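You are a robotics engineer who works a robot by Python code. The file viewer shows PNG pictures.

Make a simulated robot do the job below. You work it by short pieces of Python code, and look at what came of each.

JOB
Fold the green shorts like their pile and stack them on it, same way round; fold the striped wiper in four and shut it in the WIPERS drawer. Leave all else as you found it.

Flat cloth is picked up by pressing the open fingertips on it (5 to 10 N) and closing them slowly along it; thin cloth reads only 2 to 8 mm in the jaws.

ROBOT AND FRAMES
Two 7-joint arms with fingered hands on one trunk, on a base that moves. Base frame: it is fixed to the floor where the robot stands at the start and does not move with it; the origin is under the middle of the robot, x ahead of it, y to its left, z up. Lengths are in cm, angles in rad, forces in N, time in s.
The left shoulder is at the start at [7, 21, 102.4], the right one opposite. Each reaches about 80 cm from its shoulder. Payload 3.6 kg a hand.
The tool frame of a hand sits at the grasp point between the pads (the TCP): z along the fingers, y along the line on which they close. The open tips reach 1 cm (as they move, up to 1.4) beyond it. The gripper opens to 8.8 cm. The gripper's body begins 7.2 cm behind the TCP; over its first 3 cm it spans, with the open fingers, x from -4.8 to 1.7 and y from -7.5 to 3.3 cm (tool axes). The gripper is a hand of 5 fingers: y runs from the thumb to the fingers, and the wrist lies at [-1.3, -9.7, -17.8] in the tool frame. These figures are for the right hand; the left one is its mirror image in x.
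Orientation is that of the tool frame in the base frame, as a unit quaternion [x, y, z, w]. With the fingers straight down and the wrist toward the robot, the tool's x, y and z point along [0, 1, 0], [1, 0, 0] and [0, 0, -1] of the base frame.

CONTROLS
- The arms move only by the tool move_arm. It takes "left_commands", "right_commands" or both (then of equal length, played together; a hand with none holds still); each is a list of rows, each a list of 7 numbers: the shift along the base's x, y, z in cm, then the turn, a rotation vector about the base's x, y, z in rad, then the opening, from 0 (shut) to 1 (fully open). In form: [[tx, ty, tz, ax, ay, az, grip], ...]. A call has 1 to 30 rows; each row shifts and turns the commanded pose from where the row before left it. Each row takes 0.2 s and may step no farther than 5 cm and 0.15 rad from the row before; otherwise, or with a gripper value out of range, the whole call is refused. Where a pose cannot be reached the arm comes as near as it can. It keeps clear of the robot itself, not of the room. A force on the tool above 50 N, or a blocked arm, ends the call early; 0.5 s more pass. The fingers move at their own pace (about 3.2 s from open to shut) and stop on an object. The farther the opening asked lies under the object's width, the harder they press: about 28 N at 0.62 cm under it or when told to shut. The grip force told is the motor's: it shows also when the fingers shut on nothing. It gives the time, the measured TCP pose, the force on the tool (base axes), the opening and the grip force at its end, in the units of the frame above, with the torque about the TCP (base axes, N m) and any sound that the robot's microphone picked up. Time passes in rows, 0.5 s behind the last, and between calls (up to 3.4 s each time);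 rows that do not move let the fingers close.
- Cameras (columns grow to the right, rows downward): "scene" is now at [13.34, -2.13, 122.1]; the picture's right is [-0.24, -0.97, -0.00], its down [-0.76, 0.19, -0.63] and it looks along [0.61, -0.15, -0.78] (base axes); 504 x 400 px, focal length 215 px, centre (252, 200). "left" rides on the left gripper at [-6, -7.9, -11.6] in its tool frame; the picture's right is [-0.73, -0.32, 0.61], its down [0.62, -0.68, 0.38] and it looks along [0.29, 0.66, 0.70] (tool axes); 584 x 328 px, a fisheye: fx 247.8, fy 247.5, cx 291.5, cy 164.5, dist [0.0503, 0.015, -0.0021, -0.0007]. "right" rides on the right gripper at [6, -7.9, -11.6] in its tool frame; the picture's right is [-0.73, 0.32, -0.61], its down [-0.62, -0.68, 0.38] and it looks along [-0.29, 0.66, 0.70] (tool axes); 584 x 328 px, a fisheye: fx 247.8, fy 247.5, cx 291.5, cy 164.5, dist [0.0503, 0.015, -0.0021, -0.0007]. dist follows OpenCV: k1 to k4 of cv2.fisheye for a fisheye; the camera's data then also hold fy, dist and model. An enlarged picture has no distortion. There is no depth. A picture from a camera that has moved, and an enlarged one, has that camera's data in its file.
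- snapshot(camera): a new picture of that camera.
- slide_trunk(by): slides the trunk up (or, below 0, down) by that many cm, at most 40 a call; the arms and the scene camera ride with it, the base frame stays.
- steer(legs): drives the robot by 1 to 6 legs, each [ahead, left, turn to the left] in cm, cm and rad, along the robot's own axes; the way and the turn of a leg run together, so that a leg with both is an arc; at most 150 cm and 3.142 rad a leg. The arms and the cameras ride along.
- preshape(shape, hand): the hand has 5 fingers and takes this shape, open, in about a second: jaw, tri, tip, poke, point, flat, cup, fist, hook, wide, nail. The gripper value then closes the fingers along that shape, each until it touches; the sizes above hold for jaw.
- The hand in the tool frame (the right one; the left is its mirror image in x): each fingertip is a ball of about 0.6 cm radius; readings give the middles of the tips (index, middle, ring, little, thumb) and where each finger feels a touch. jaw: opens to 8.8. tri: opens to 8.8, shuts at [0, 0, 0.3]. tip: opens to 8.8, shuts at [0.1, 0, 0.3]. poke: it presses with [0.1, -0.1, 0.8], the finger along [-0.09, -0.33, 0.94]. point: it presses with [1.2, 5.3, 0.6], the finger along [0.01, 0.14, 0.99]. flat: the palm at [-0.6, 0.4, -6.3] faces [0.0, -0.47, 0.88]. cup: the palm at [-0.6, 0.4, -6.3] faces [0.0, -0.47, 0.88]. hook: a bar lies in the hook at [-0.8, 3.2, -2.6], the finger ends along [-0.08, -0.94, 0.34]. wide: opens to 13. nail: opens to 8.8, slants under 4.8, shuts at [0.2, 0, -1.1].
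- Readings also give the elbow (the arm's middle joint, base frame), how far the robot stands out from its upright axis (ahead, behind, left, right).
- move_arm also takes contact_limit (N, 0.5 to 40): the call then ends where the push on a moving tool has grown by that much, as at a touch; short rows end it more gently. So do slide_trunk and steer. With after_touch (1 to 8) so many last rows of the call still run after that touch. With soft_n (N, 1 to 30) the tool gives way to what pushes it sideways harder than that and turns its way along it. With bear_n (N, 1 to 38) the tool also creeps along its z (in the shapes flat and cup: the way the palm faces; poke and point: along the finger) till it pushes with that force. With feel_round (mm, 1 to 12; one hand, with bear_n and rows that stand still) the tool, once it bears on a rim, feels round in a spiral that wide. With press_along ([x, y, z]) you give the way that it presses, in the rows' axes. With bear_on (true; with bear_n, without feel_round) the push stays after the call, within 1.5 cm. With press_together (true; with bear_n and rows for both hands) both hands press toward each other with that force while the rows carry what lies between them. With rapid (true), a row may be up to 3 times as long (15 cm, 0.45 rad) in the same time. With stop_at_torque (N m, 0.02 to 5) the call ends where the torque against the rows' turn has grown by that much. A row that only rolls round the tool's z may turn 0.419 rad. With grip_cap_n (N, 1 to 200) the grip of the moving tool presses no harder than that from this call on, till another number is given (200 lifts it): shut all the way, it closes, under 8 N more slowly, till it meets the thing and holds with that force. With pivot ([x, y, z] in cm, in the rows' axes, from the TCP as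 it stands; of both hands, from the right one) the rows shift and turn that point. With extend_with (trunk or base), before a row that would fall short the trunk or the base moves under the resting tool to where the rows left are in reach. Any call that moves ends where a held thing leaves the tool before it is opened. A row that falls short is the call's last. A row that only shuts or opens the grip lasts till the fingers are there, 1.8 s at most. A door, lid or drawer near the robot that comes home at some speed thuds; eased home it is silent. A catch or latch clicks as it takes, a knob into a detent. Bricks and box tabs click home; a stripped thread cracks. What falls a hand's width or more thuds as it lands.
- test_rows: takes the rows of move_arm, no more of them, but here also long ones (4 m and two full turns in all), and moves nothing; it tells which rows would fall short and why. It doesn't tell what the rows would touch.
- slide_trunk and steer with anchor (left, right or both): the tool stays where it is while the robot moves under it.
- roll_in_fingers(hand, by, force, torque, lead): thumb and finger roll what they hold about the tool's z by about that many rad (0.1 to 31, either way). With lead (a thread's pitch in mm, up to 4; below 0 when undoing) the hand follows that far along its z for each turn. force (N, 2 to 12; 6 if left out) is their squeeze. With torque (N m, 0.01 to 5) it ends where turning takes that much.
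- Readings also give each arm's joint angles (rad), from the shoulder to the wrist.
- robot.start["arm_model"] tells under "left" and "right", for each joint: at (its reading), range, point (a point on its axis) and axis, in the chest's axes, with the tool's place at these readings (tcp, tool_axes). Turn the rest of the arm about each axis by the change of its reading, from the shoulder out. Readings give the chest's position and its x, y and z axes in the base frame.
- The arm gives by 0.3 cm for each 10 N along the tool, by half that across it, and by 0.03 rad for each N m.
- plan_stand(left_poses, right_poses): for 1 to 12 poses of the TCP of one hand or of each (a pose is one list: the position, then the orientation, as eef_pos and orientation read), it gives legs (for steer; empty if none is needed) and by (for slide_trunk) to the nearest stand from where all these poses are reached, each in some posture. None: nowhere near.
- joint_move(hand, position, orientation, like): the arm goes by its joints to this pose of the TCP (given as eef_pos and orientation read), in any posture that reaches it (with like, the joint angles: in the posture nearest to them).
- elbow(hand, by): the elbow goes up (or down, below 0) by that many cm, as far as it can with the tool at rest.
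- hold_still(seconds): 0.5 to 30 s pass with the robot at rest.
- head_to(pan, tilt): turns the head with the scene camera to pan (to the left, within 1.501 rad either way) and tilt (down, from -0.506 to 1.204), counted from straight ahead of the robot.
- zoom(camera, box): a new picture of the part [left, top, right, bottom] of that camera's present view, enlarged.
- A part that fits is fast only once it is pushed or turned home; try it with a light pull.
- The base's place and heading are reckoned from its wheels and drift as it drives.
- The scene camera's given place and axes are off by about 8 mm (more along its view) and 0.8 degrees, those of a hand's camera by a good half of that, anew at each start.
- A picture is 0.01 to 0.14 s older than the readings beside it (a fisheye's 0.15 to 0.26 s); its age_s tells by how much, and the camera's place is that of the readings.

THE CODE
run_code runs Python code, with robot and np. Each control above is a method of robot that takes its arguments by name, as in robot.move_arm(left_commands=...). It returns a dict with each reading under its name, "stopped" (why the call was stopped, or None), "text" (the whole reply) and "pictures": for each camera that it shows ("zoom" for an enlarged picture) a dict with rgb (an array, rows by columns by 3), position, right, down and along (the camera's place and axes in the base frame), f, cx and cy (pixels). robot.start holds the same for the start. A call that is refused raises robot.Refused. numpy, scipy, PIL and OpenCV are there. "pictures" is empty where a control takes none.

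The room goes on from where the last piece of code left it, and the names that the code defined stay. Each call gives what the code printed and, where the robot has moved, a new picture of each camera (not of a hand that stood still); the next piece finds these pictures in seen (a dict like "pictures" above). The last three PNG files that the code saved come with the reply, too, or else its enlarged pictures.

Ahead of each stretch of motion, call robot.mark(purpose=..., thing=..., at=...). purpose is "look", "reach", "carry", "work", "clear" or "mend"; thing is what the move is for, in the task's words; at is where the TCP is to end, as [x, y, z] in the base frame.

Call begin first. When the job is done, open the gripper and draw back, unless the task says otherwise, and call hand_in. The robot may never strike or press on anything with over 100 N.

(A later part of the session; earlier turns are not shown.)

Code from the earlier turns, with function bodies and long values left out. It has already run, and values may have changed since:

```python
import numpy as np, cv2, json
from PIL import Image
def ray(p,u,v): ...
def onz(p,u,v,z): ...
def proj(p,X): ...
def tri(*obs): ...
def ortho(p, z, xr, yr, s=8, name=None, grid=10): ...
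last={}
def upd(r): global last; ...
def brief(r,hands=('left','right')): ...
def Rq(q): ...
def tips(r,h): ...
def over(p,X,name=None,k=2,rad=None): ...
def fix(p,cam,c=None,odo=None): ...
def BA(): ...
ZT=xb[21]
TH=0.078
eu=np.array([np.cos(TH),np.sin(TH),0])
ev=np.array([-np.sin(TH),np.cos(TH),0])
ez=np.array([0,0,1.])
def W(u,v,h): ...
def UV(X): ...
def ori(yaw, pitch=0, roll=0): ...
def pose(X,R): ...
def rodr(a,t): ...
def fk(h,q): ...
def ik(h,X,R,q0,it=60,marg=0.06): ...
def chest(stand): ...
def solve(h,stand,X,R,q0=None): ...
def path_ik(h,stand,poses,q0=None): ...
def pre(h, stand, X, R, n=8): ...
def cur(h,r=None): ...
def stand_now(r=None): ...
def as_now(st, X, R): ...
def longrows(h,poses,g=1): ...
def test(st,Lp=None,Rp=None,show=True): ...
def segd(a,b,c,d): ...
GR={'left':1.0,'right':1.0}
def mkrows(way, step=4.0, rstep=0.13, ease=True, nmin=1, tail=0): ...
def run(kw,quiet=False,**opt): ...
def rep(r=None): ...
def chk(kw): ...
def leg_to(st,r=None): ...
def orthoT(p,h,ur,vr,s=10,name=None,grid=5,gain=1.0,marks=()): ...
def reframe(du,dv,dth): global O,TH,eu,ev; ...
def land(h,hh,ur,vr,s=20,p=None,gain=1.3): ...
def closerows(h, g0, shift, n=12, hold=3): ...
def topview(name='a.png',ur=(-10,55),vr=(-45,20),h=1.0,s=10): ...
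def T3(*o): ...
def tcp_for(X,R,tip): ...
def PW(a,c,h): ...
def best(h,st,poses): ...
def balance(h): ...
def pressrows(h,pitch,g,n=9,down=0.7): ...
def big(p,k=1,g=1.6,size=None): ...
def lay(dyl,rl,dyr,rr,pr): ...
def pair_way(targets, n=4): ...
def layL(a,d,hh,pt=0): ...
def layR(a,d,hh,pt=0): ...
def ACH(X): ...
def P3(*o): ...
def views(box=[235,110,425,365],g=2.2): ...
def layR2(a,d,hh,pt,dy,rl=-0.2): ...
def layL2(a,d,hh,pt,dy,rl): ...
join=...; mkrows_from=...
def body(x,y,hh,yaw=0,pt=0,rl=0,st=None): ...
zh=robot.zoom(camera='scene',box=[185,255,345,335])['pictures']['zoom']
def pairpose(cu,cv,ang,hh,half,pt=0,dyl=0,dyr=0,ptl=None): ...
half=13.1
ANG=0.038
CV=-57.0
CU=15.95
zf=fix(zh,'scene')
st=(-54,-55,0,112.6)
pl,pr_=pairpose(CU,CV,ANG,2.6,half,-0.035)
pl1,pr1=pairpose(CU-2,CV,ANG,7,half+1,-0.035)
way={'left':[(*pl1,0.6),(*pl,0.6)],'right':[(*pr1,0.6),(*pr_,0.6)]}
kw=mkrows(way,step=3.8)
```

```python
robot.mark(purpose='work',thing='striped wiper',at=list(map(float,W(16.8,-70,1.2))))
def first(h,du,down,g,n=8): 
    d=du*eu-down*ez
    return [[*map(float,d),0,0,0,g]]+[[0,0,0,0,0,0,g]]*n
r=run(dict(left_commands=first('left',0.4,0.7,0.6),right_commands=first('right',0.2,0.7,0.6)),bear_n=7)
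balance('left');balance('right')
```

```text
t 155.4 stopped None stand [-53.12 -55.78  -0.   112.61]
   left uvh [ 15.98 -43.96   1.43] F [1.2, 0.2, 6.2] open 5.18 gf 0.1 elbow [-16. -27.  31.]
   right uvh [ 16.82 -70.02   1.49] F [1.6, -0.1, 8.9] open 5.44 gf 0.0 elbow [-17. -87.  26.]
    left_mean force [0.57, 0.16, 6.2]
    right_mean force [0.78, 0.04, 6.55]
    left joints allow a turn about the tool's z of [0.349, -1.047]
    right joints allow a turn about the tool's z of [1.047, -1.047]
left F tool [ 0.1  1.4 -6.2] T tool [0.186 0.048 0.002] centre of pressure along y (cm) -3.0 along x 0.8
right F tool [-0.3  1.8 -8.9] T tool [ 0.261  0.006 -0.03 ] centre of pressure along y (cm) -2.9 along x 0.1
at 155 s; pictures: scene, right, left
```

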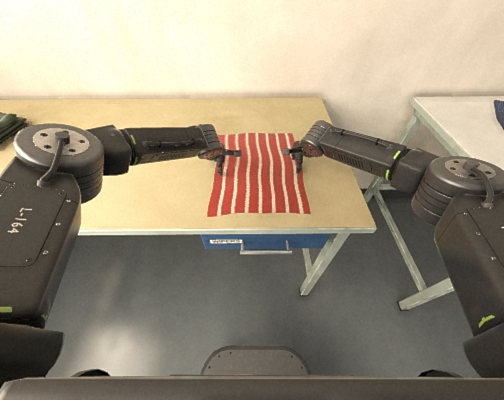

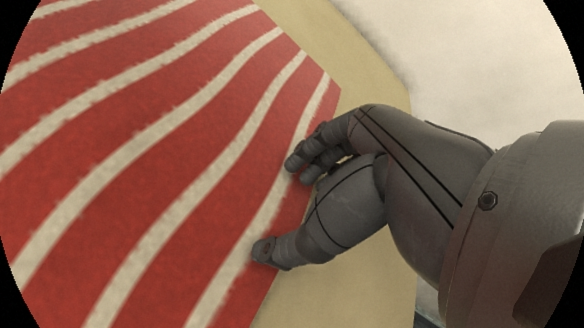

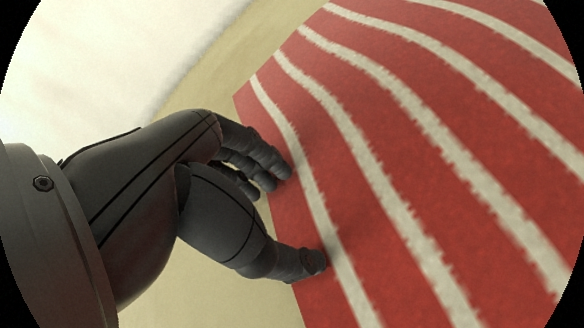

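```python
def tiltrows(h,pitch,g,n=2,hold=4):
    ax=cur(h)[1].as_matrix()[:,0]
    return [[0,0,0,*map(float,ax*pitch/n),g]]*n+[[0,0,0,0,0,0,g]]*hold
r=run(dict(left_commands=tiltrows('left',0.06,0.6),right_commands=tiltrows('right',0.06,0.6)),bear_n=7)
balance('left');balance('right');print(r['left_fingertips'],r['right_fingertips'])
```

```text
t 156.9 stopped None stand [-53.12 -55.78  -0.   112.61]
   left uvh [ 16.02 -43.98   1.43] F [-1.2, -0.6, 7.8] open 5.25 gf 0.0 elbow [-16. -28.  30.]
   right uvh [ 16.81 -70.03   1.44] F [0.5, -0.4, 6.4] open 5.15 gf 0.1 elbow [-17. -86.  26.]
    left_mean force [0.58, -0.32, 7.46]
    right_mean force [0.23, 0.09, 5.74]
    left joints allow a turn about the tool's z of [1.047, -0.873]
    right joints allow a turn about the tool's z of [1.047, -0.873]
left F tool [-0.5 -1.4 -7.8] T tool [-0.312  0.121 -0.043] centre of pressure along y (cm) 4.0 along x 1.6
right F tool [-0.4  0.3 -6.4] T tool [-0.308 -0.04  -0.02 ] centre of pressure along y (cm) 4.8 along x -0.6
[[-0.49, 3.18, 0.33], [0.8, 3.25, 0.29], [2.28, 3.25, -0.01], [3.54, 3.51, -0.97], [-0.04, -3.29, 0.27]] [[0.5, 3.17, 0.37], [-0.94, 3.23, 0.25], [-2.33, 3.26, 0.05], [-3.68, 3.4, -1.04], [0.01, -3.39, 0.16]]
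at 157 s; pictures: scene
```

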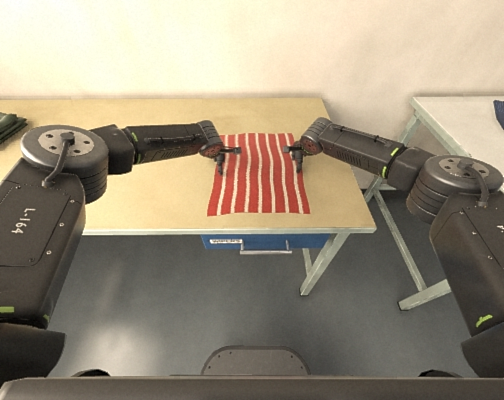

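```python
kw=dict(left_commands=tiltrows('left',-0.032,0.6,n=1,hold=2)+closerows('left',0.6,0,n=12,hold=3),right_commands=tiltrows('right',-0.034,0.6,n=1,hold=2)+closerows('right',0.6,0,n=12,hold=3))
r=run(kw,bear_n=7,grip_cap_n=14)
balance('left');balance('right');print(r['left_fingertips'],r['right_fingertips'])
za=robot.zoom(camera='left',box=[200,110,400,310])['pictures']['zoom']
zb=robot.zoom(camera='right',box=[184,110,384,310])['pictures']['zoom']
Image.fromarray(np.hstack([big(za,g=1.2),big(zb,g=1.2)])).save('a.png')
_=topview('b.png',ur=(-15,45),vr=(-90,-25),h=0.3)
```

```text
t 162.2 stopped None stand [-53.12 -55.78  -0.   112.61]
   left uvh [ 16.02 -43.98   1.24] F [0.4, -1.8, 6.8] open 0.7 gf 14.4 elbow [-16. -27.  30.]
   right uvh [ 16.82 -69.96   1.31] F [-0.1, 0.6, 7.7] open 1.06 gf 13.7 elbow [-17. -87.  26.]
    left_mean force [0.24, -0.6, 6.41]
    right_mean force [0.15, -0.1, 6.61]
    left joints allow a turn about the tool's z of [0.524, -1.047]
    right joints allow a turn about the tool's z of [1.047, -0.873]
left F tool [-1.8  0.3 -6.8] T tool [-0.112  0.02  -0.01 ] centre of pressure along y (cm) 1.7 along x 0.3
right F tool [ 0.6  0.  -7.7] T tool [-0.116  0.06  -0.06 ] centre of pressure along y (cm) 1.5 along x 0.8
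[[-0.53, 0.76, 0.21], [0.92, 0.78, 0.09], [2.21, 0.6, 0.15], [3.49, 0.7, -1.05], [-0.06, 0.17, -0.22]] [[0.58, 0.97, 0.23], [-0.94, 1.14, 0.2], [-2.27, 0.81, -0.07], [-3.6, 1.01, -0.98], [0.08, -0.25, -0.16]]
at 162 s; pictures: scene, right, left, a.png, b.png
```

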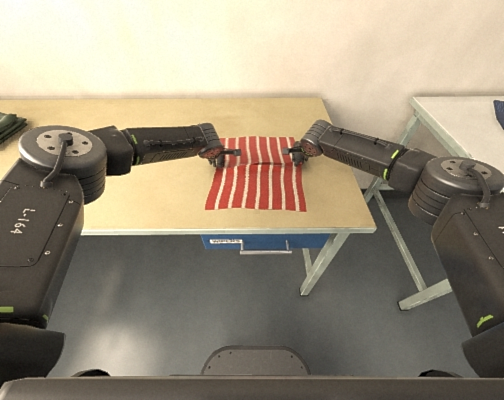

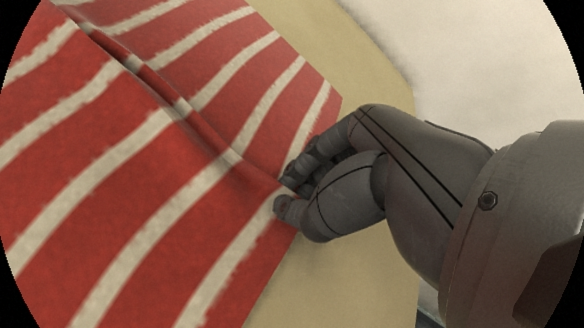

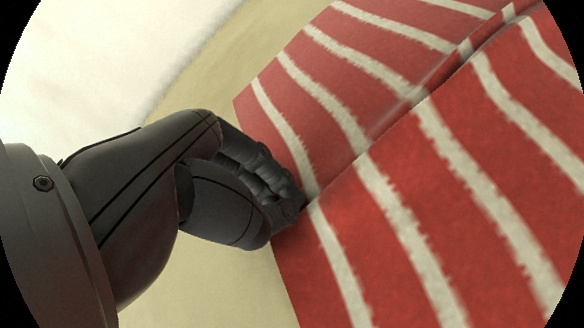

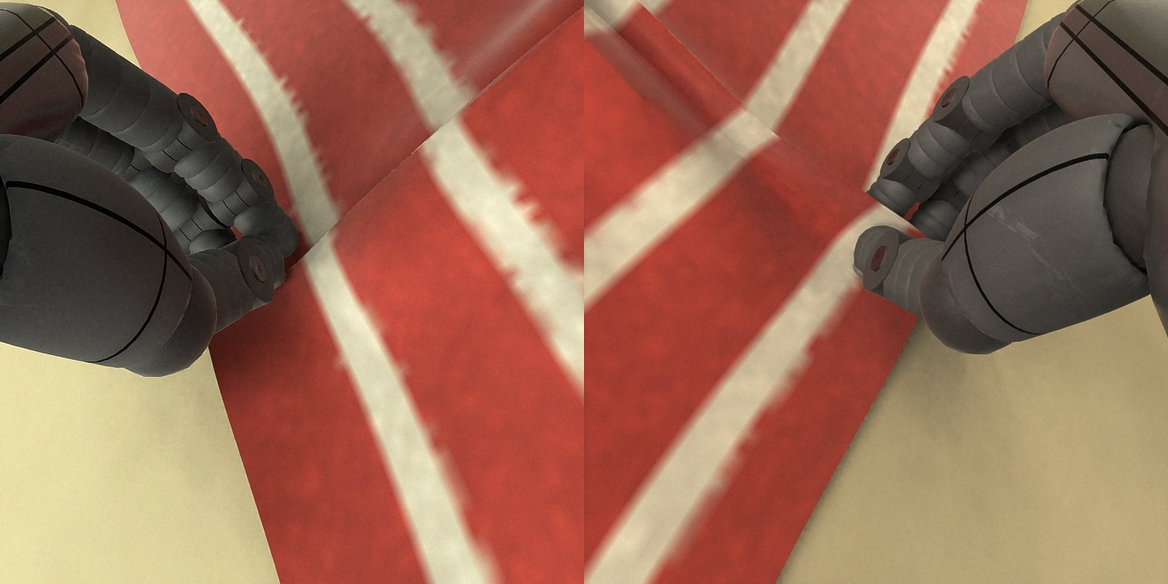

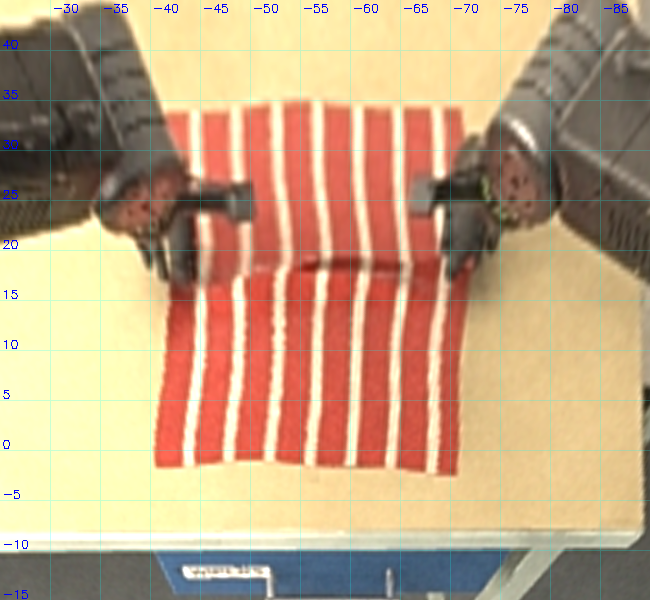

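```python
rows=[[0,0,0.8,0,0,0,0]]*4
robot.mark(purpose='work',thing='striped wiper',at=list(map(float,W(16.8,-70,4.3))))
r=run(dict(left_commands=rows,right_commands=rows));print(r['left_fingertips'],r['right_fingertips'])
```

```text
t 163.3 stopped stopped in row 4 (left hand): the held thing left the tool; the commanded pose is now the measured one stand [-53.12 -55.78  -0.   112.6 ]
   left uvh [ 15.98 -43.95   3.43] F [-0.3, -0.6, -0.5] open 0.0 gf 0.1 elbow [-16. -27.  32.]
   right uvh [ 16.8  -70.     3.48] F [-0.2, -0.2, -0.1] open 0.93 gf 13.6 elbow [-17. -87.  27.]
    left joints allow a turn about the tool's z of [1.222, -1.047]
    right joints allow a turn about the tool's z of [1.047, -1.047]
    stopped in row 4 (left hand) the held thing left the tool; the commanded pose is now the measured one
[[-0.46, 0.72, 0.23], [0.91, 0.7, 0.29], [2.36, 0.21, 0.09], [3.44, 0.34, -1.05], [-0.01, -0.26, 0.24]] [[0.5, 1.11, 0.33], [-0.96, 1.04, 0.22], [-2.27, 0.81, -0.07], [-3.63, 0.91, -0.95], [0.11, -0.16, -0.14]]
at 163 s; pictures: scene, right, left
```

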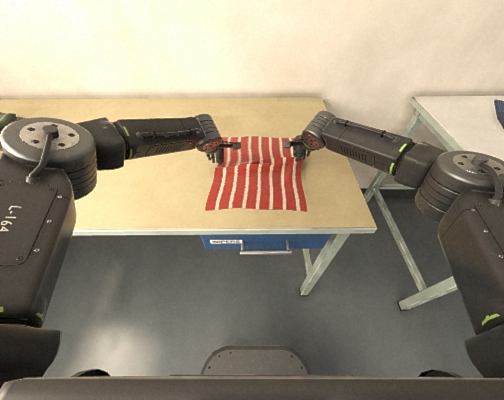

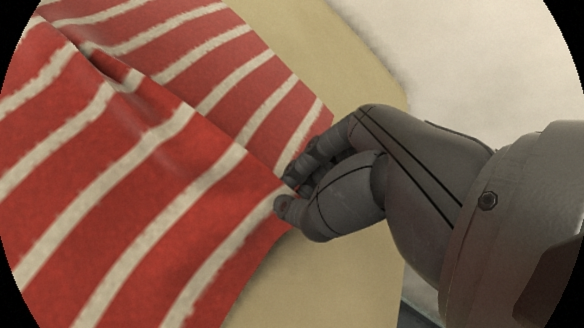

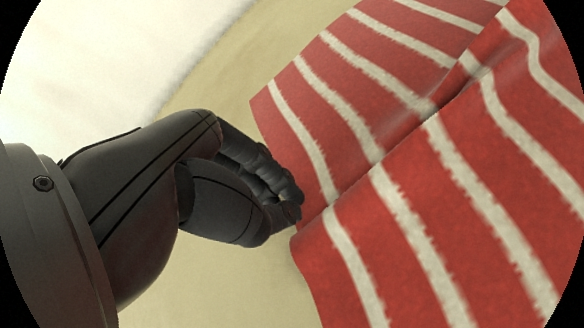

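```python
za=robot.zoom(camera='left',box=[260,130,420,290])['pictures']['zoom']
zb=robot.zoom(camera='right',box=[20,0,220,200])['pictures']['zoom']
Image.fromarray(np.hstack([big(za,g=1.3),big(zb,g=1.3)])).save('a.png')
zc=robot.zoom(camera='scene',box=[195,125,320,224])['pictures']['zoom'];Image.fromarray(big(zc,2,1.1)).save('b.png')
orthoT(fix(seen['left'],'left'),0.5,(2,38),(-66,-36),s=20,name='c.png');
```

```text
at 163 s; pictures: a.png, b.png, c.png
```

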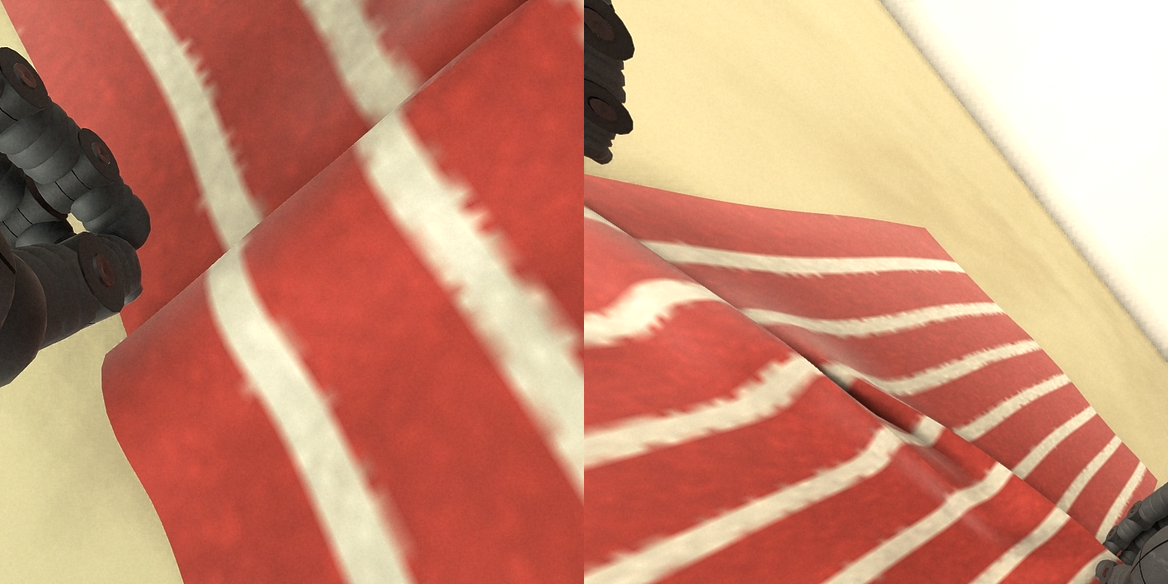

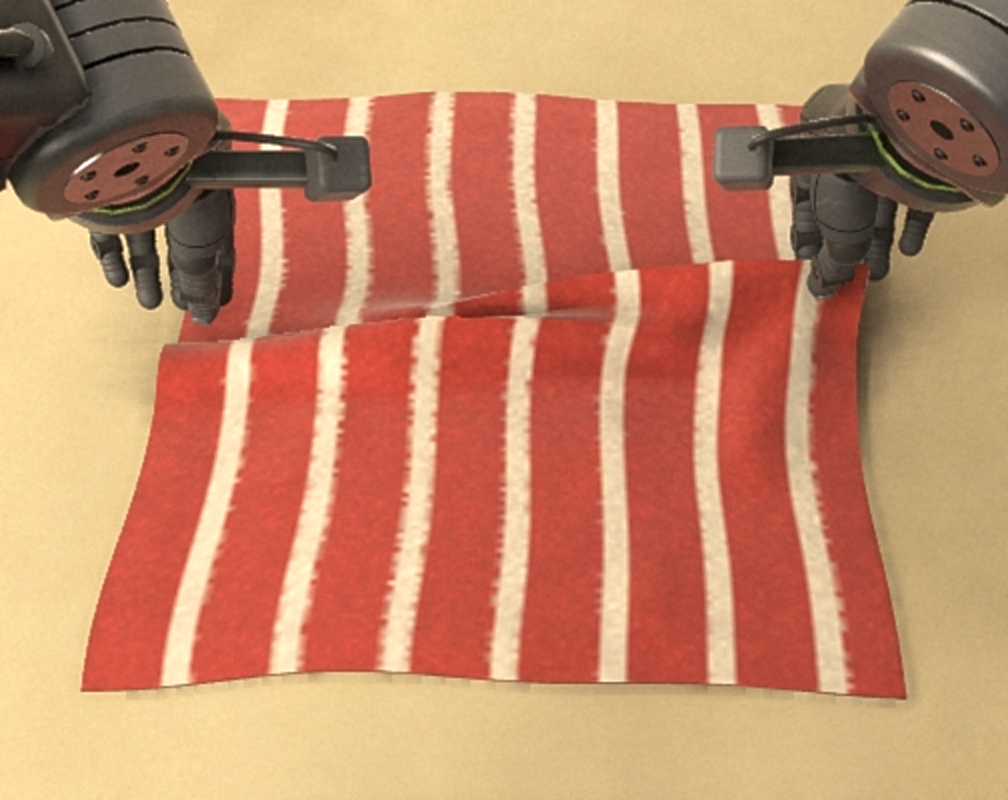

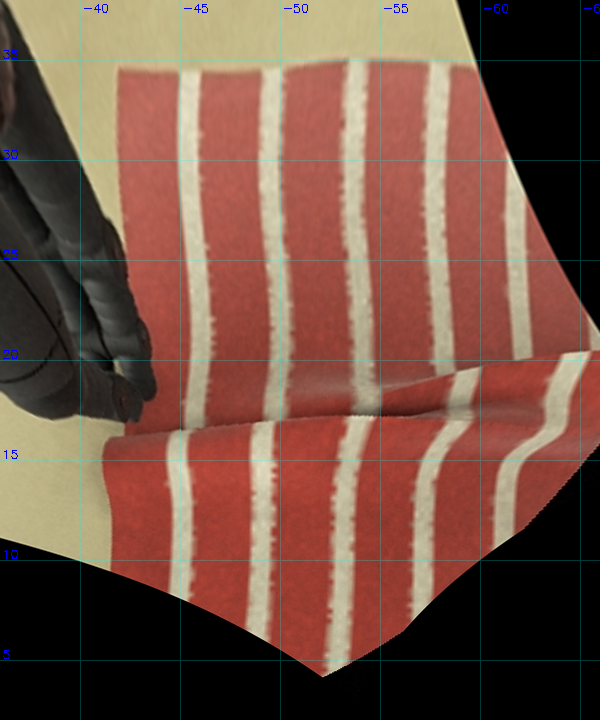

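```python
robot.mark(purpose='mend',thing='striped wiper',at=list(map(float,W(16.2,-44.3,1.3))))
RLw=ori(TH+ANG,-0.012)
k0=mkrows({'left':[(W(16.2,-44.3,3.3),RLw,0.66)]},nmin=9,ease=False)
k0['left_commands']=[r_[:6]+[0.66] for r_ in k0['left_commands']]
k0['left_commands']+=[[0,0,-0.7,0,0,0,0.66]]*2
r=run(k0,quiet=True)
r=run(dict(left_commands=[[0,0,0,0,0,0,0.66]]*7),bear_n=7);balance('left')
```

```text
t 168.2 stopped None stand [-53.12 -55.78  -0.   112.61]
   left uvh [ 16.25 -44.34   1.36] F [-0.2, -0.1, 7.0] open 5.63 gf 0.1 elbow [-16. -27.  30.]
   right uvh [ 16.75 -70.03   3.53] F [-0.1, -0.3, -0.2] open 0.83 gf 14.1 elbow [-17. -87.  27.]
    left_mean force [-0.1, 0.14, 4.64]
    right_mean force [-0.19, -0.13, -0.16]
    left joints allow a turn about the tool's z of [0.524, -0.873]
left F tool [-0.1 -0.1 -7. ] T tool [ 0.1    0.111 -0.048] centre of pressure along y (cm) -1.4 along x 1.6
at 168 s; pictures: scene, left
```

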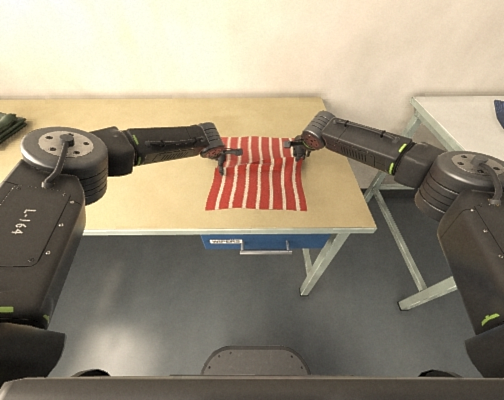

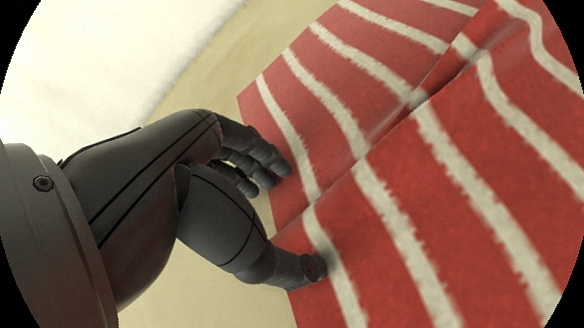

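```python
r=run(dict(left_commands=closerows('left',0.66,0,n=13,hold=3)),bear_n=6,grip_cap_n=16)
balance('left');print(r['left_fingertips'])
za=robot.zoom(camera='left',box=[220,90,420,290])['pictures']['zoom']
zc=robot.zoom(camera='scene',box=[195,125,320,224])['pictures']['zoom']
Image.fromarray(np.hstack([big(za,g=1.2),big(zc,g=1.1,size=(736,584))])).save('a.png')
_=topview('b.png',ur=(-15,45),vr=(-90,-25),h=0.3)
```

```text
t 175.1 stopped None stand [-53.12 -55.78  -0.   112.61]
   left uvh [ 16.23 -44.34   1.31] F [-0.2, 0.1, 7.5] open 0.67 gf 15.8 elbow [-16. -27.  30.]
   right uvh [ 16.74 -70.03   3.54] F [0.1, 0.2, 0.0] open 0.83 gf 14.0 elbow [-17. -87.  27.]
    left_mean force [0.33, -0.11, 5.75]
    right_mean force [-0.21, -0.13, 0.02]
    left joints allow a turn about the tool's z of [0.524, -0.873]
left F tool [ 0.1 -0.1 -7.5] T tool [-0.066 -0.047  0.019] centre of pressure along y (cm) 0.9 along x -0.6
[[-0.45, 0.91, 0.18], [0.93, 0.95, 0.21], [2.31, 0.46, -0.02], [3.51, 0.77, -0.95], [-0.16, -0.22, 0.03]]
at 175 s; pictures: scene, left, a.png, b.png
```

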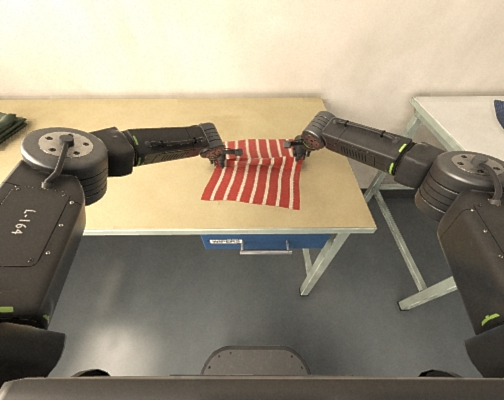

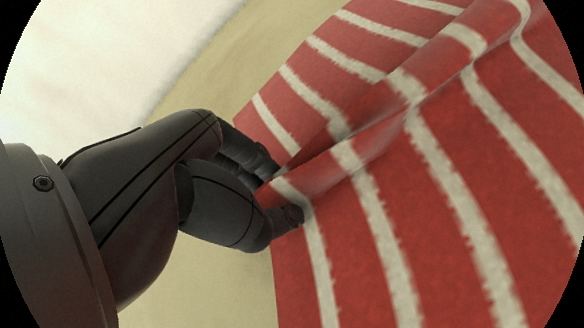

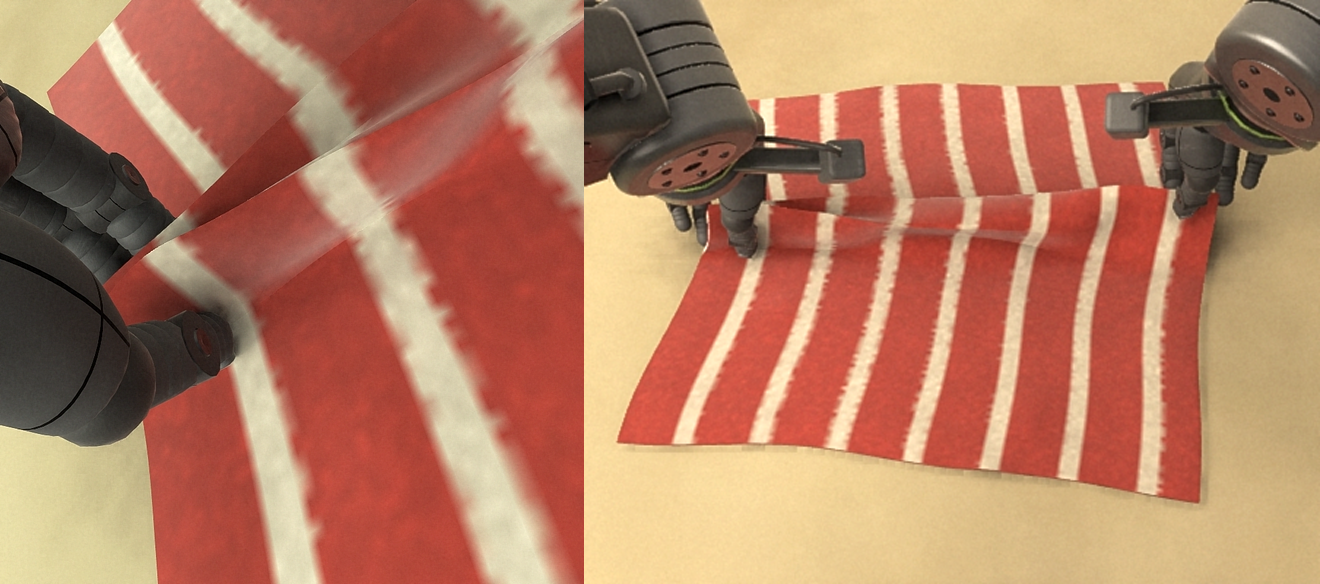

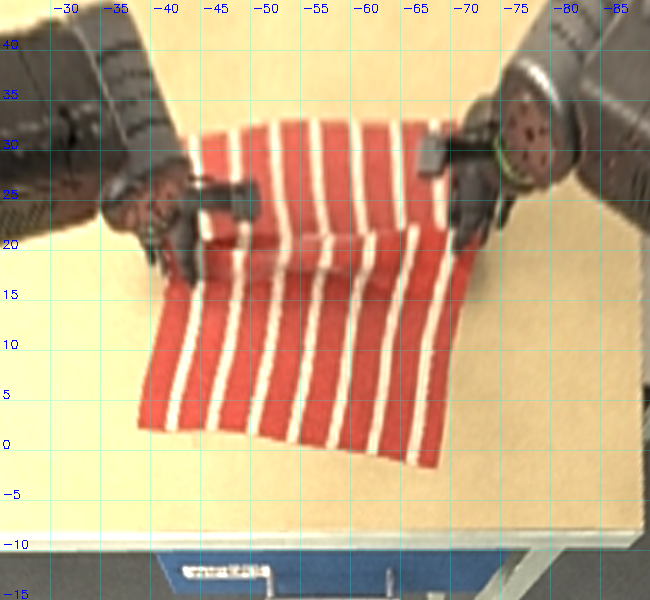

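```python
RLw=ori(TH,0);RRw=ori(TH,0)
way={'left':[(W(16.1,-44.3,6),RLw,0),(W(16,-44.3,19),RLw,0)],'right':[(W(16.4,-70,8.6),RRw,0),(W(16,-69.9,21.6),RRw,0)]}
kw=mkrows(way,step=2.0,tail=2)
if chk(kw):
    robot.mark(purpose='work',thing='striped wiper',at=list(map(float,way['right'][-1][0])))
    r=run(kw)
    zc=robot.zoom(camera='scene',box=[185,65,335,184])['pictures']['zoom'];Image.fromarray(big(zc,2,1.1)).save('a.png')
```

```text
13 rows: every row is in reach
t 177.8 stopped None stand [-53.12 -55.78  -0.   112.6 ]
   left uvh [ 16.01 -44.28  18.73] F [0.4, -0.1, -0.3] open 0.45 gf 15.9 elbow [-17. -26.  38.]
   right uvh [ 16.03 -69.9   21.5 ] F [-0.2, 0.2, -0.4] open 0.83 gf 13.9 elbow [-18. -88.  35.]
    left_mean force [-0.05, -0.19, -0.08]
    right_mean force [-0.43, -0.18, -0.21]
    left joints allow a turn about the tool's z of [1.222, -1.047]
    right joints allow a turn about the tool's z of [1.047, -1.047]
at 179 s; pictures: scene, right, left, a.png
```

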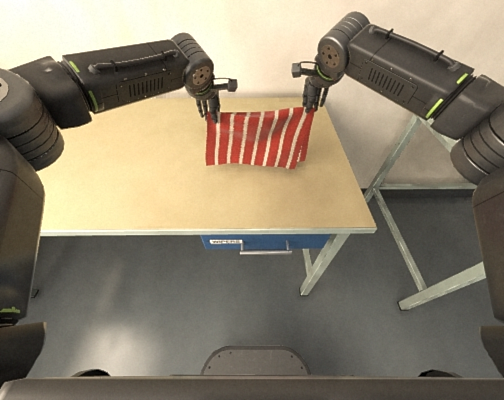

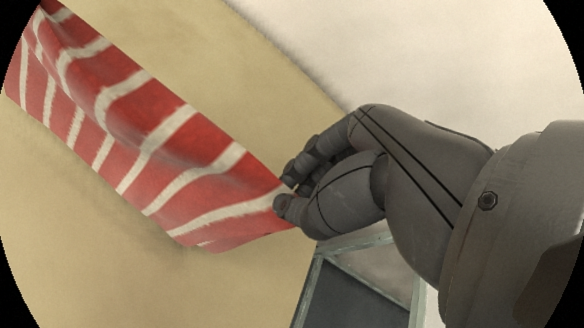

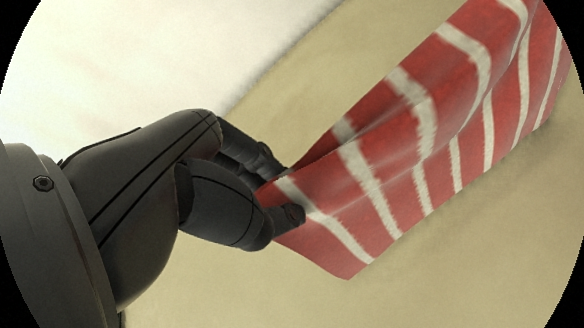

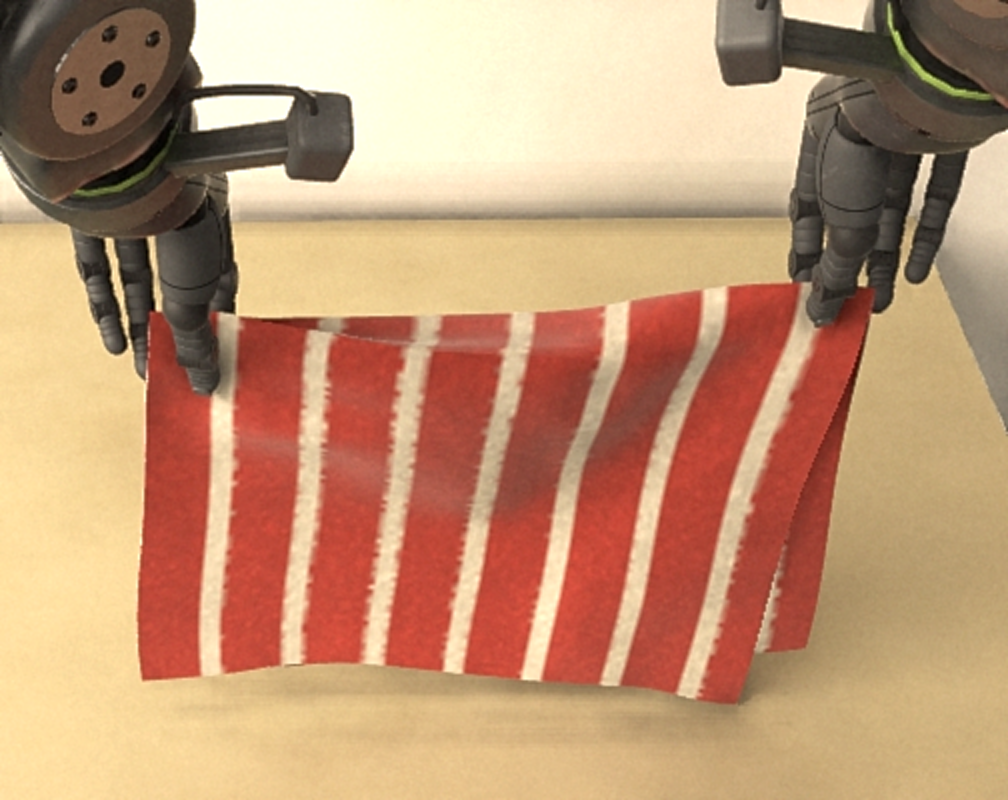

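```python
fz=fix(zc,'scene');Lp=fix(seen['left'],'left');Rp=fix(seen['right'],'right')
print('near flap L',T3((fz,71,340),(Lp,348,280)),'near flap R',T3((fz,370,351),(Rp,187,248),(Lp,533,130)),'far flap R',T3((fz,404,323),(Rp,215,253),(Lp,548,117)))
print('crest L',T3((fz,75,156),(Lp,252,192)))
print(last['left_fingertips'],last['right_fingertips'])
```

```text
near flap L (array([ 14.2, -39.3,   3. ]), [0.06, 0.06]) near flap R (array([ 16.2, -69.4,  -1.6]), [0.92, 0.77, 1.32]) far flap R (array([ 16.3, -72. ,   1.3]), [1.7, 1.16, 2.72])
crest L (array([ 18.9, -42.2,  19.5]), [0.28, 0.28])
[[-0.56, 1.01, 0.37], [0.93, 0.84, 0.22], [2.3, 0.41, -0.01], [3.57, 0.62, -0.97], [-0.13, -0.14, 0.13]] [[0.5, 1.11, 0.33], [-0.9, 1.11, 0.28], [-2.27, 0.63, 0.0], [-3.59, 0.82, -0.99], [0.18, -0.08, -0.03]]
at 179 s; pictures: none, as the robot has not moved
```

```python
def hw(u,v,hh,pt,g=0,yaw=0,rl=0): return (W(u,v,hh),ori(TH+yaw,pt,rl),g)
way={'left':[hw(14,-44.3,16.3,-0.05),hw(7,-44.2,9.5,-0.28),hw(-0.6,-44.0,2.6,-0.55)],
     'right':[hw(13.7,-69.9,19,-0.05),hw(5.5,-69.8,11,-0.28),hw(-3.0,-69.6,2.6,-0.55)]}
kw=mkrows(way,step=2.0)
if chk(kw):
    robot.mark(purpose='work',thing='striped wiper',at=list(map(float,way['right'][-1][0])))
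    r=run(kw)
    _=topview('b.png',ur=(-15,35),vr=(-85,-30),h=0.6,s=14)
```

```text
15 rows: every row is in reach
t 183.5 stopped None stand [-53.12 -55.78  -0.   112.49]
   left uvh [ -0.68 -43.99   2.63] F [-2.0, 1.7, 0.8] open 0.45 gf 15.7 elbow [-21. -17.  27.]
   right uvh [ -2.93 -69.59   2.66] F [-1.1, -1.4, 0.8] open 0.83 gf 14.0 elbow [-26. -98.  22.]
    left joints allow a turn about the tool's z of [5.061, 0.0]
    right joints allow a turn about the tool's z of [0.0, -1.571]
at 184 s; pictures: scene, right, left, b.png
```

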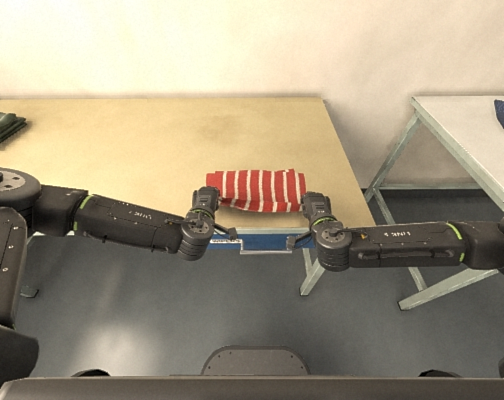

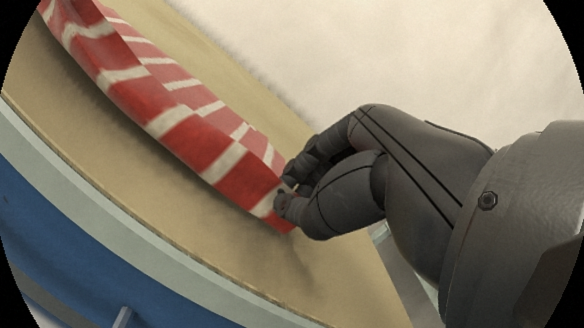

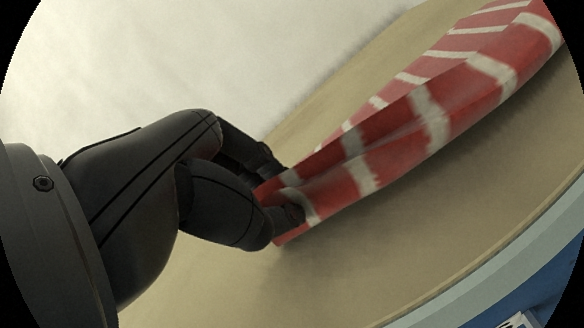

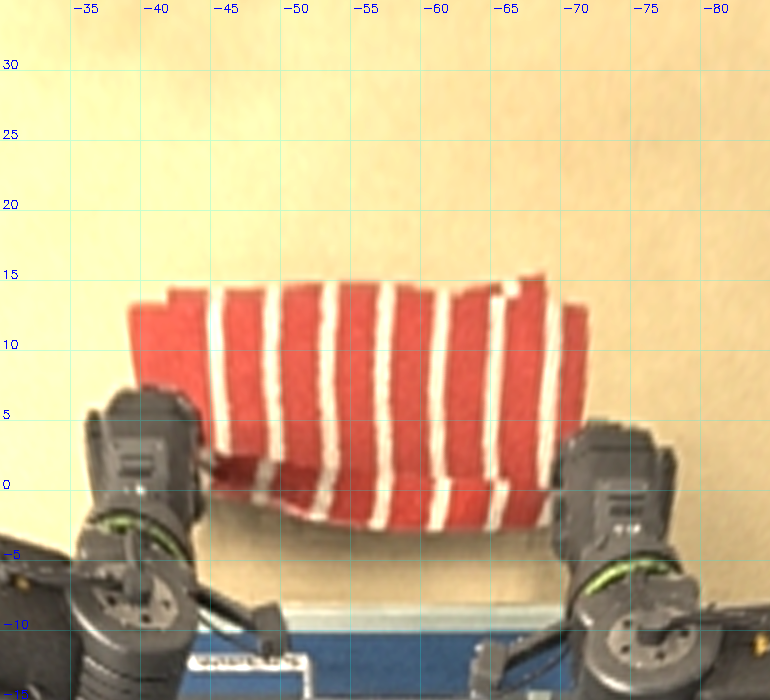

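```python
robot.mark(purpose='mend',thing='striped wiper',at=list(map(float,W(12.2,-71,1.3))))
w1={'right':[hw(-3.3,-69.6,2.9,-0.5,0.3)]}
w2={'right':[hw(-3.6,-69.8,7,-0.35,0.3),hw(8,-71,6,-0.05,0.1),hw(11.9,-71.0,2.4,0,0.05)]}
k1=mkrows(w1,nmin=4,ease=False);k1['right_commands']=[r_[:6]+[0.3] for r_ in k1['right_commands']]
kw=join(k1,mkrows_from(w1,w2,step=3))
if chk(kw):
    r=run(kw)
    Rp=robot.snapshot(camera='right')['pictures']['right']
    Image.fromarray(land('right',0.5,(-6,22),(-80,-52),p=Rp,gain=1)).save('a.png')
    _=topview('b.png',ur=(-15,35),vr=(-85,-30),h=0.6,s=14)
```

```text
Traceback (most recent call last):
  File "code83", line 6, in <module>
    kw=join(k1,mkrows_from(w1,w2,step=3))
       ^^^^
NameError: name 'join' is not defined
at 184 s; pictures: none, as the robot has not moved
```

```python
def join(*ks): return {k:sum((x[k] for x in ks),[]) for k in ks[0]}
def mkrows_from(prev,way,**o):
    global last
    sv=last;sg=dict(GR);last=dict(last)
    for h in prev:
        X,R,g=prev[h][-1];last[h+'_eef_pos']=list(X);last[h+'_orientation']=list(R.as_quat());GR[h]=g
    try: return mkrows(way,**o)
    finally: last=sv;GR.update(sg)
kw=join(k1,mkrows_from(w1,w2,step=3))
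if chk(kw):
    r=run(kw)
    Rp=robot.snapshot(camera='right')['pictures']['right']
    Image.fromarray(land('right',0.5,(-6,22),(-80,-52),p=Rp,gain=1)).save('a.png')
    _=topview('b.png',ur=(-15,35),vr=(-85,-30),h=0.6,s=14)
```

```text
13 rows: every row is in reach
t 186.8 stopped None stand [-53.12 -55.78  -0.   112.54]
   left uvh [ -0.69 -43.98   2.64] F [-2.0, 1.5, 0.8] open 0.45 gf 16.2 elbow [-21. -17.  27.]
   right uvh [ 11.87 -71.05   2.37] F [0.0, -0.2, -0.2] open 0.32 gf 0.0 elbow [-19. -91.  27.]
    right joints allow a turn about the tool's z of [1.396, -1.396]
at 187 s; pictures: scene, right, a.png, b.png
```

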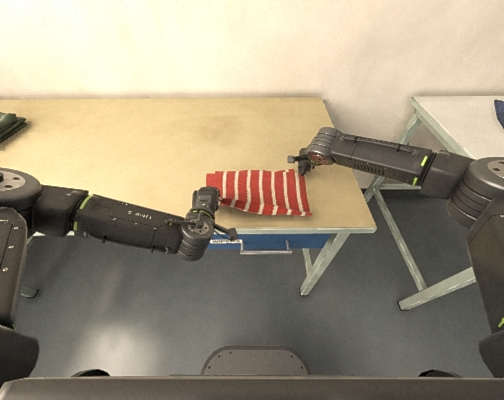

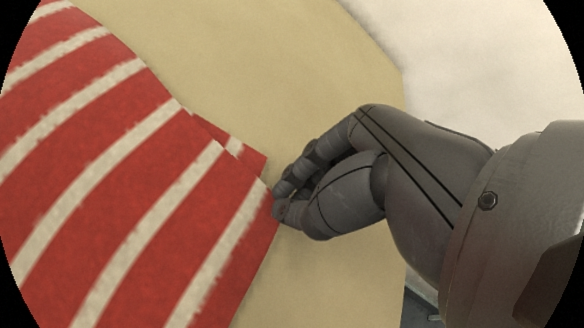

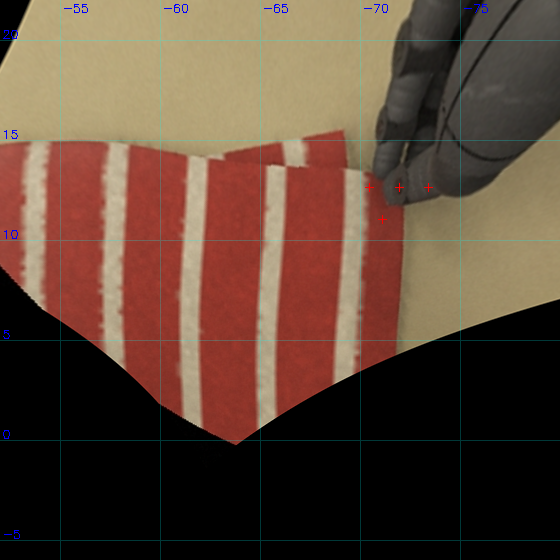

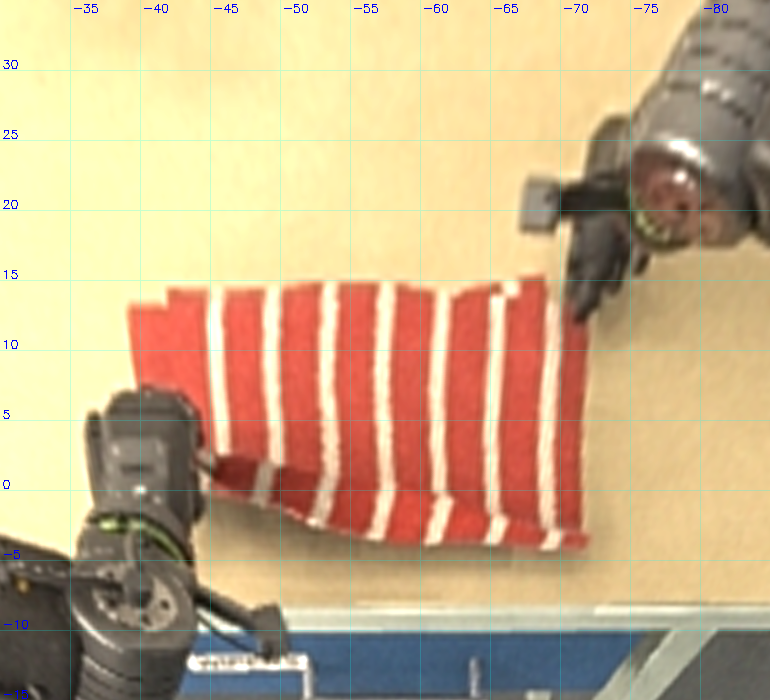

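```python
def rw(du,dv,dh,g): 
    d=du*eu+dv*ev+dh*ez;return [*map(float,d),0,0,0,g]
g=0.05
rows=[rw(0,-0.1,-0.6,g)]+[rw(0,0,0,g)]*4+[rw(0.6,0.05,0,g)]*4+[rw(0.3,0.5,0,g)]*3+[rw(0,0,0,g)]
robot.mark(purpose='mend',thing='striped wiper',at=list(map(float,W(15.2,-69.4,1.3))))
r=run(dict(right_commands=rows),bear_n=3)
Rp=robot.snapshot(camera='right')['pictures']['right']
Image.fromarray(land('right',0.5,(-6,22),(-80,-52),p=Rp,gain=1)).save('a.png')
_=topview('b.png',ur=(-15,35),vr=(-85,-30),h=0.6,s=14)
```

```text
t 190.1 stopped None stand [-53.12 -55.78  -0.   112.55]
   left uvh [ -0.71 -43.94   2.67] F [-1.8, 1.1, 1.4] open 0.45 gf 16.2 elbow [-21. -17.  27.]
   right uvh [ 15.16 -69.35   1.44] F [-0.7, -0.3, 3.4] open 0.42 gf 0.0 elbow [-18. -88.  26.]
    right joints allow a turn about the tool's z of [1.222, -1.047]
at 190 s; pictures: scene, right, a.png, b.png
```

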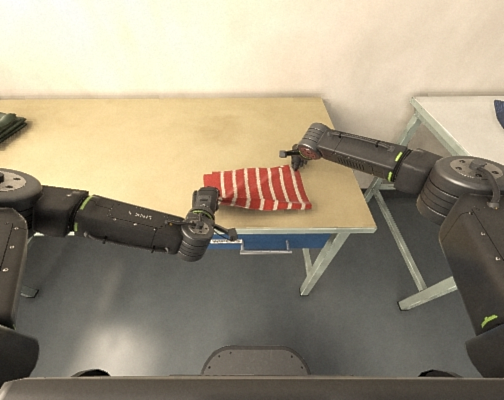

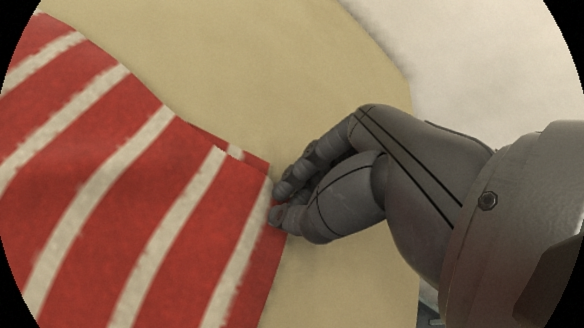

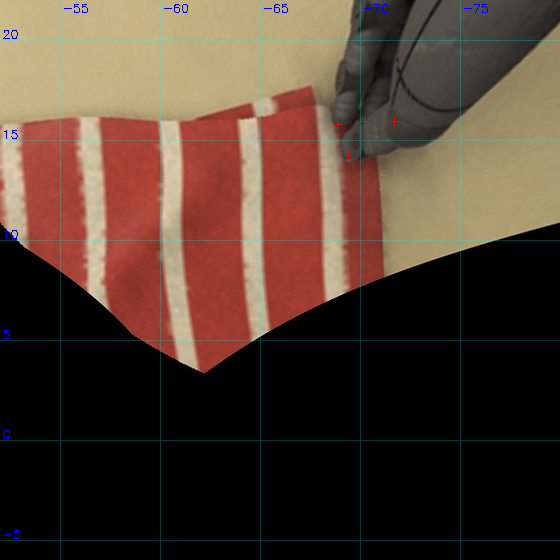

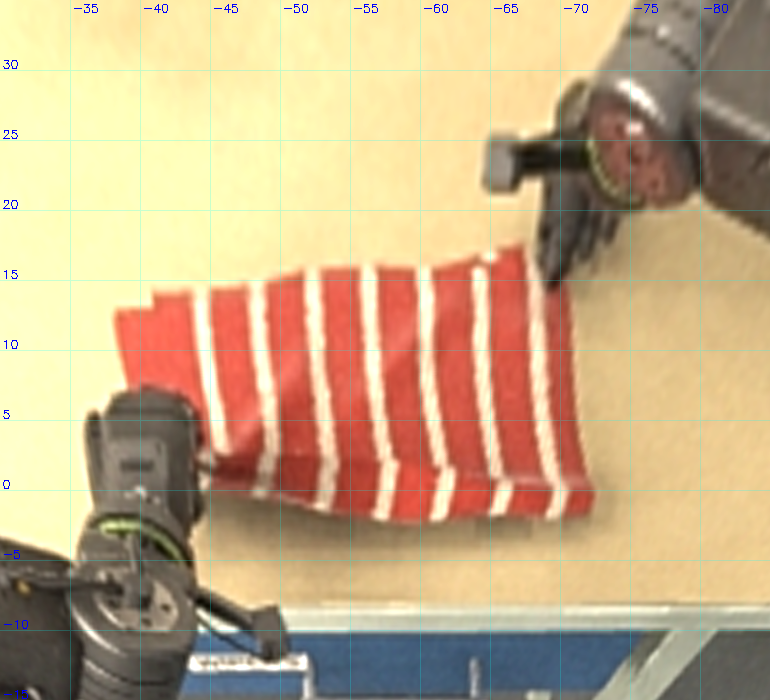

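```python
robot.mark(purpose='clear',thing='striped wiper',at=list(map(float,W(-9,-44,2.2))))
w1={'left':[hw(-1.0,-44.2,2.7,-0.35,0.42)]}
k1=mkrows(w1,nmin=6,ease=False);k1['left_commands']=[r_[:6]+[0.42] for r_ in k1['left_commands']]
w2={'left':[hw(-3,-44.4,2.1,-0.1,0.42),hw(-9.5,-44.6,2.0,0.0,0.42)]}
kw=join(k1,mkrows_from(w1,w2,step=1.6))
if chk(kw):
    r=run(kw)
    _=topview('b.png',ur=(-15,35),vr=(-85,-30),h=0.6,s=14)
```

```text
13 rows: every row is in reach
t 193.5 stopped None stand [-53.12 -55.78  -0.   112.59]
   left uvh [ -9.46 -44.6    1.89] F [-0.5, -0.3, 0.5] open 3.78 gf 0.0 elbow [-21. -16.  31.]
   right uvh [ 15.21 -69.37   1.47] F [0.7, 0.0, 4.3] open 0.35 gf 0.0 elbow [-18. -88.  26.]
    left joints allow a turn about the tool's z of [1.047, -1.571]
at 193 s; pictures: scene, left, b.png
```

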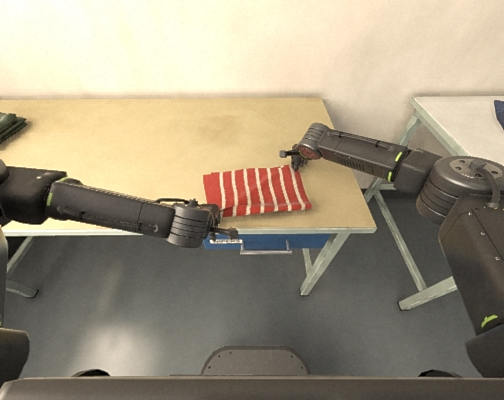

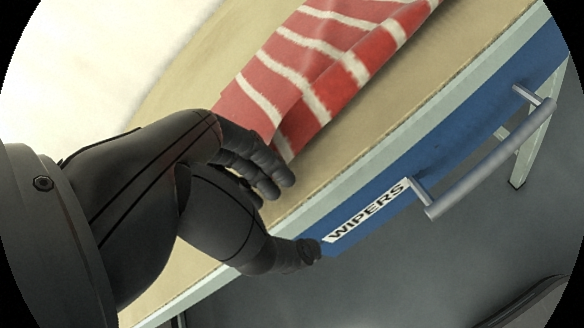

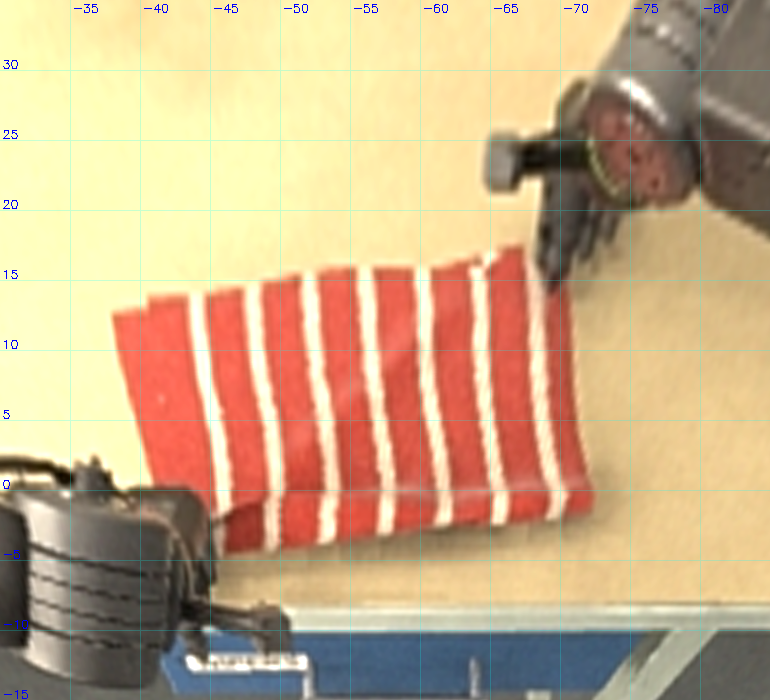

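```python
zh=robot.zoom(camera='scene',box=[190,160,340,279])['pictures']['zoom'];Image.fromarray(big(zh,2,1.1)).save('a.png')
zl=robot.zoom(camera='left',box=[390,60,580,250])['pictures']['zoom']
zl2=robot.zoom(camera='left',box=[230,10,420,200])['pictures']['zoom']
Image.fromarray(np.hstack([big(zl2,1,1.3),big(zl,1,1.5)])).save('b.png')
```

```text
at 193 s; pictures: a.png, b.png
```

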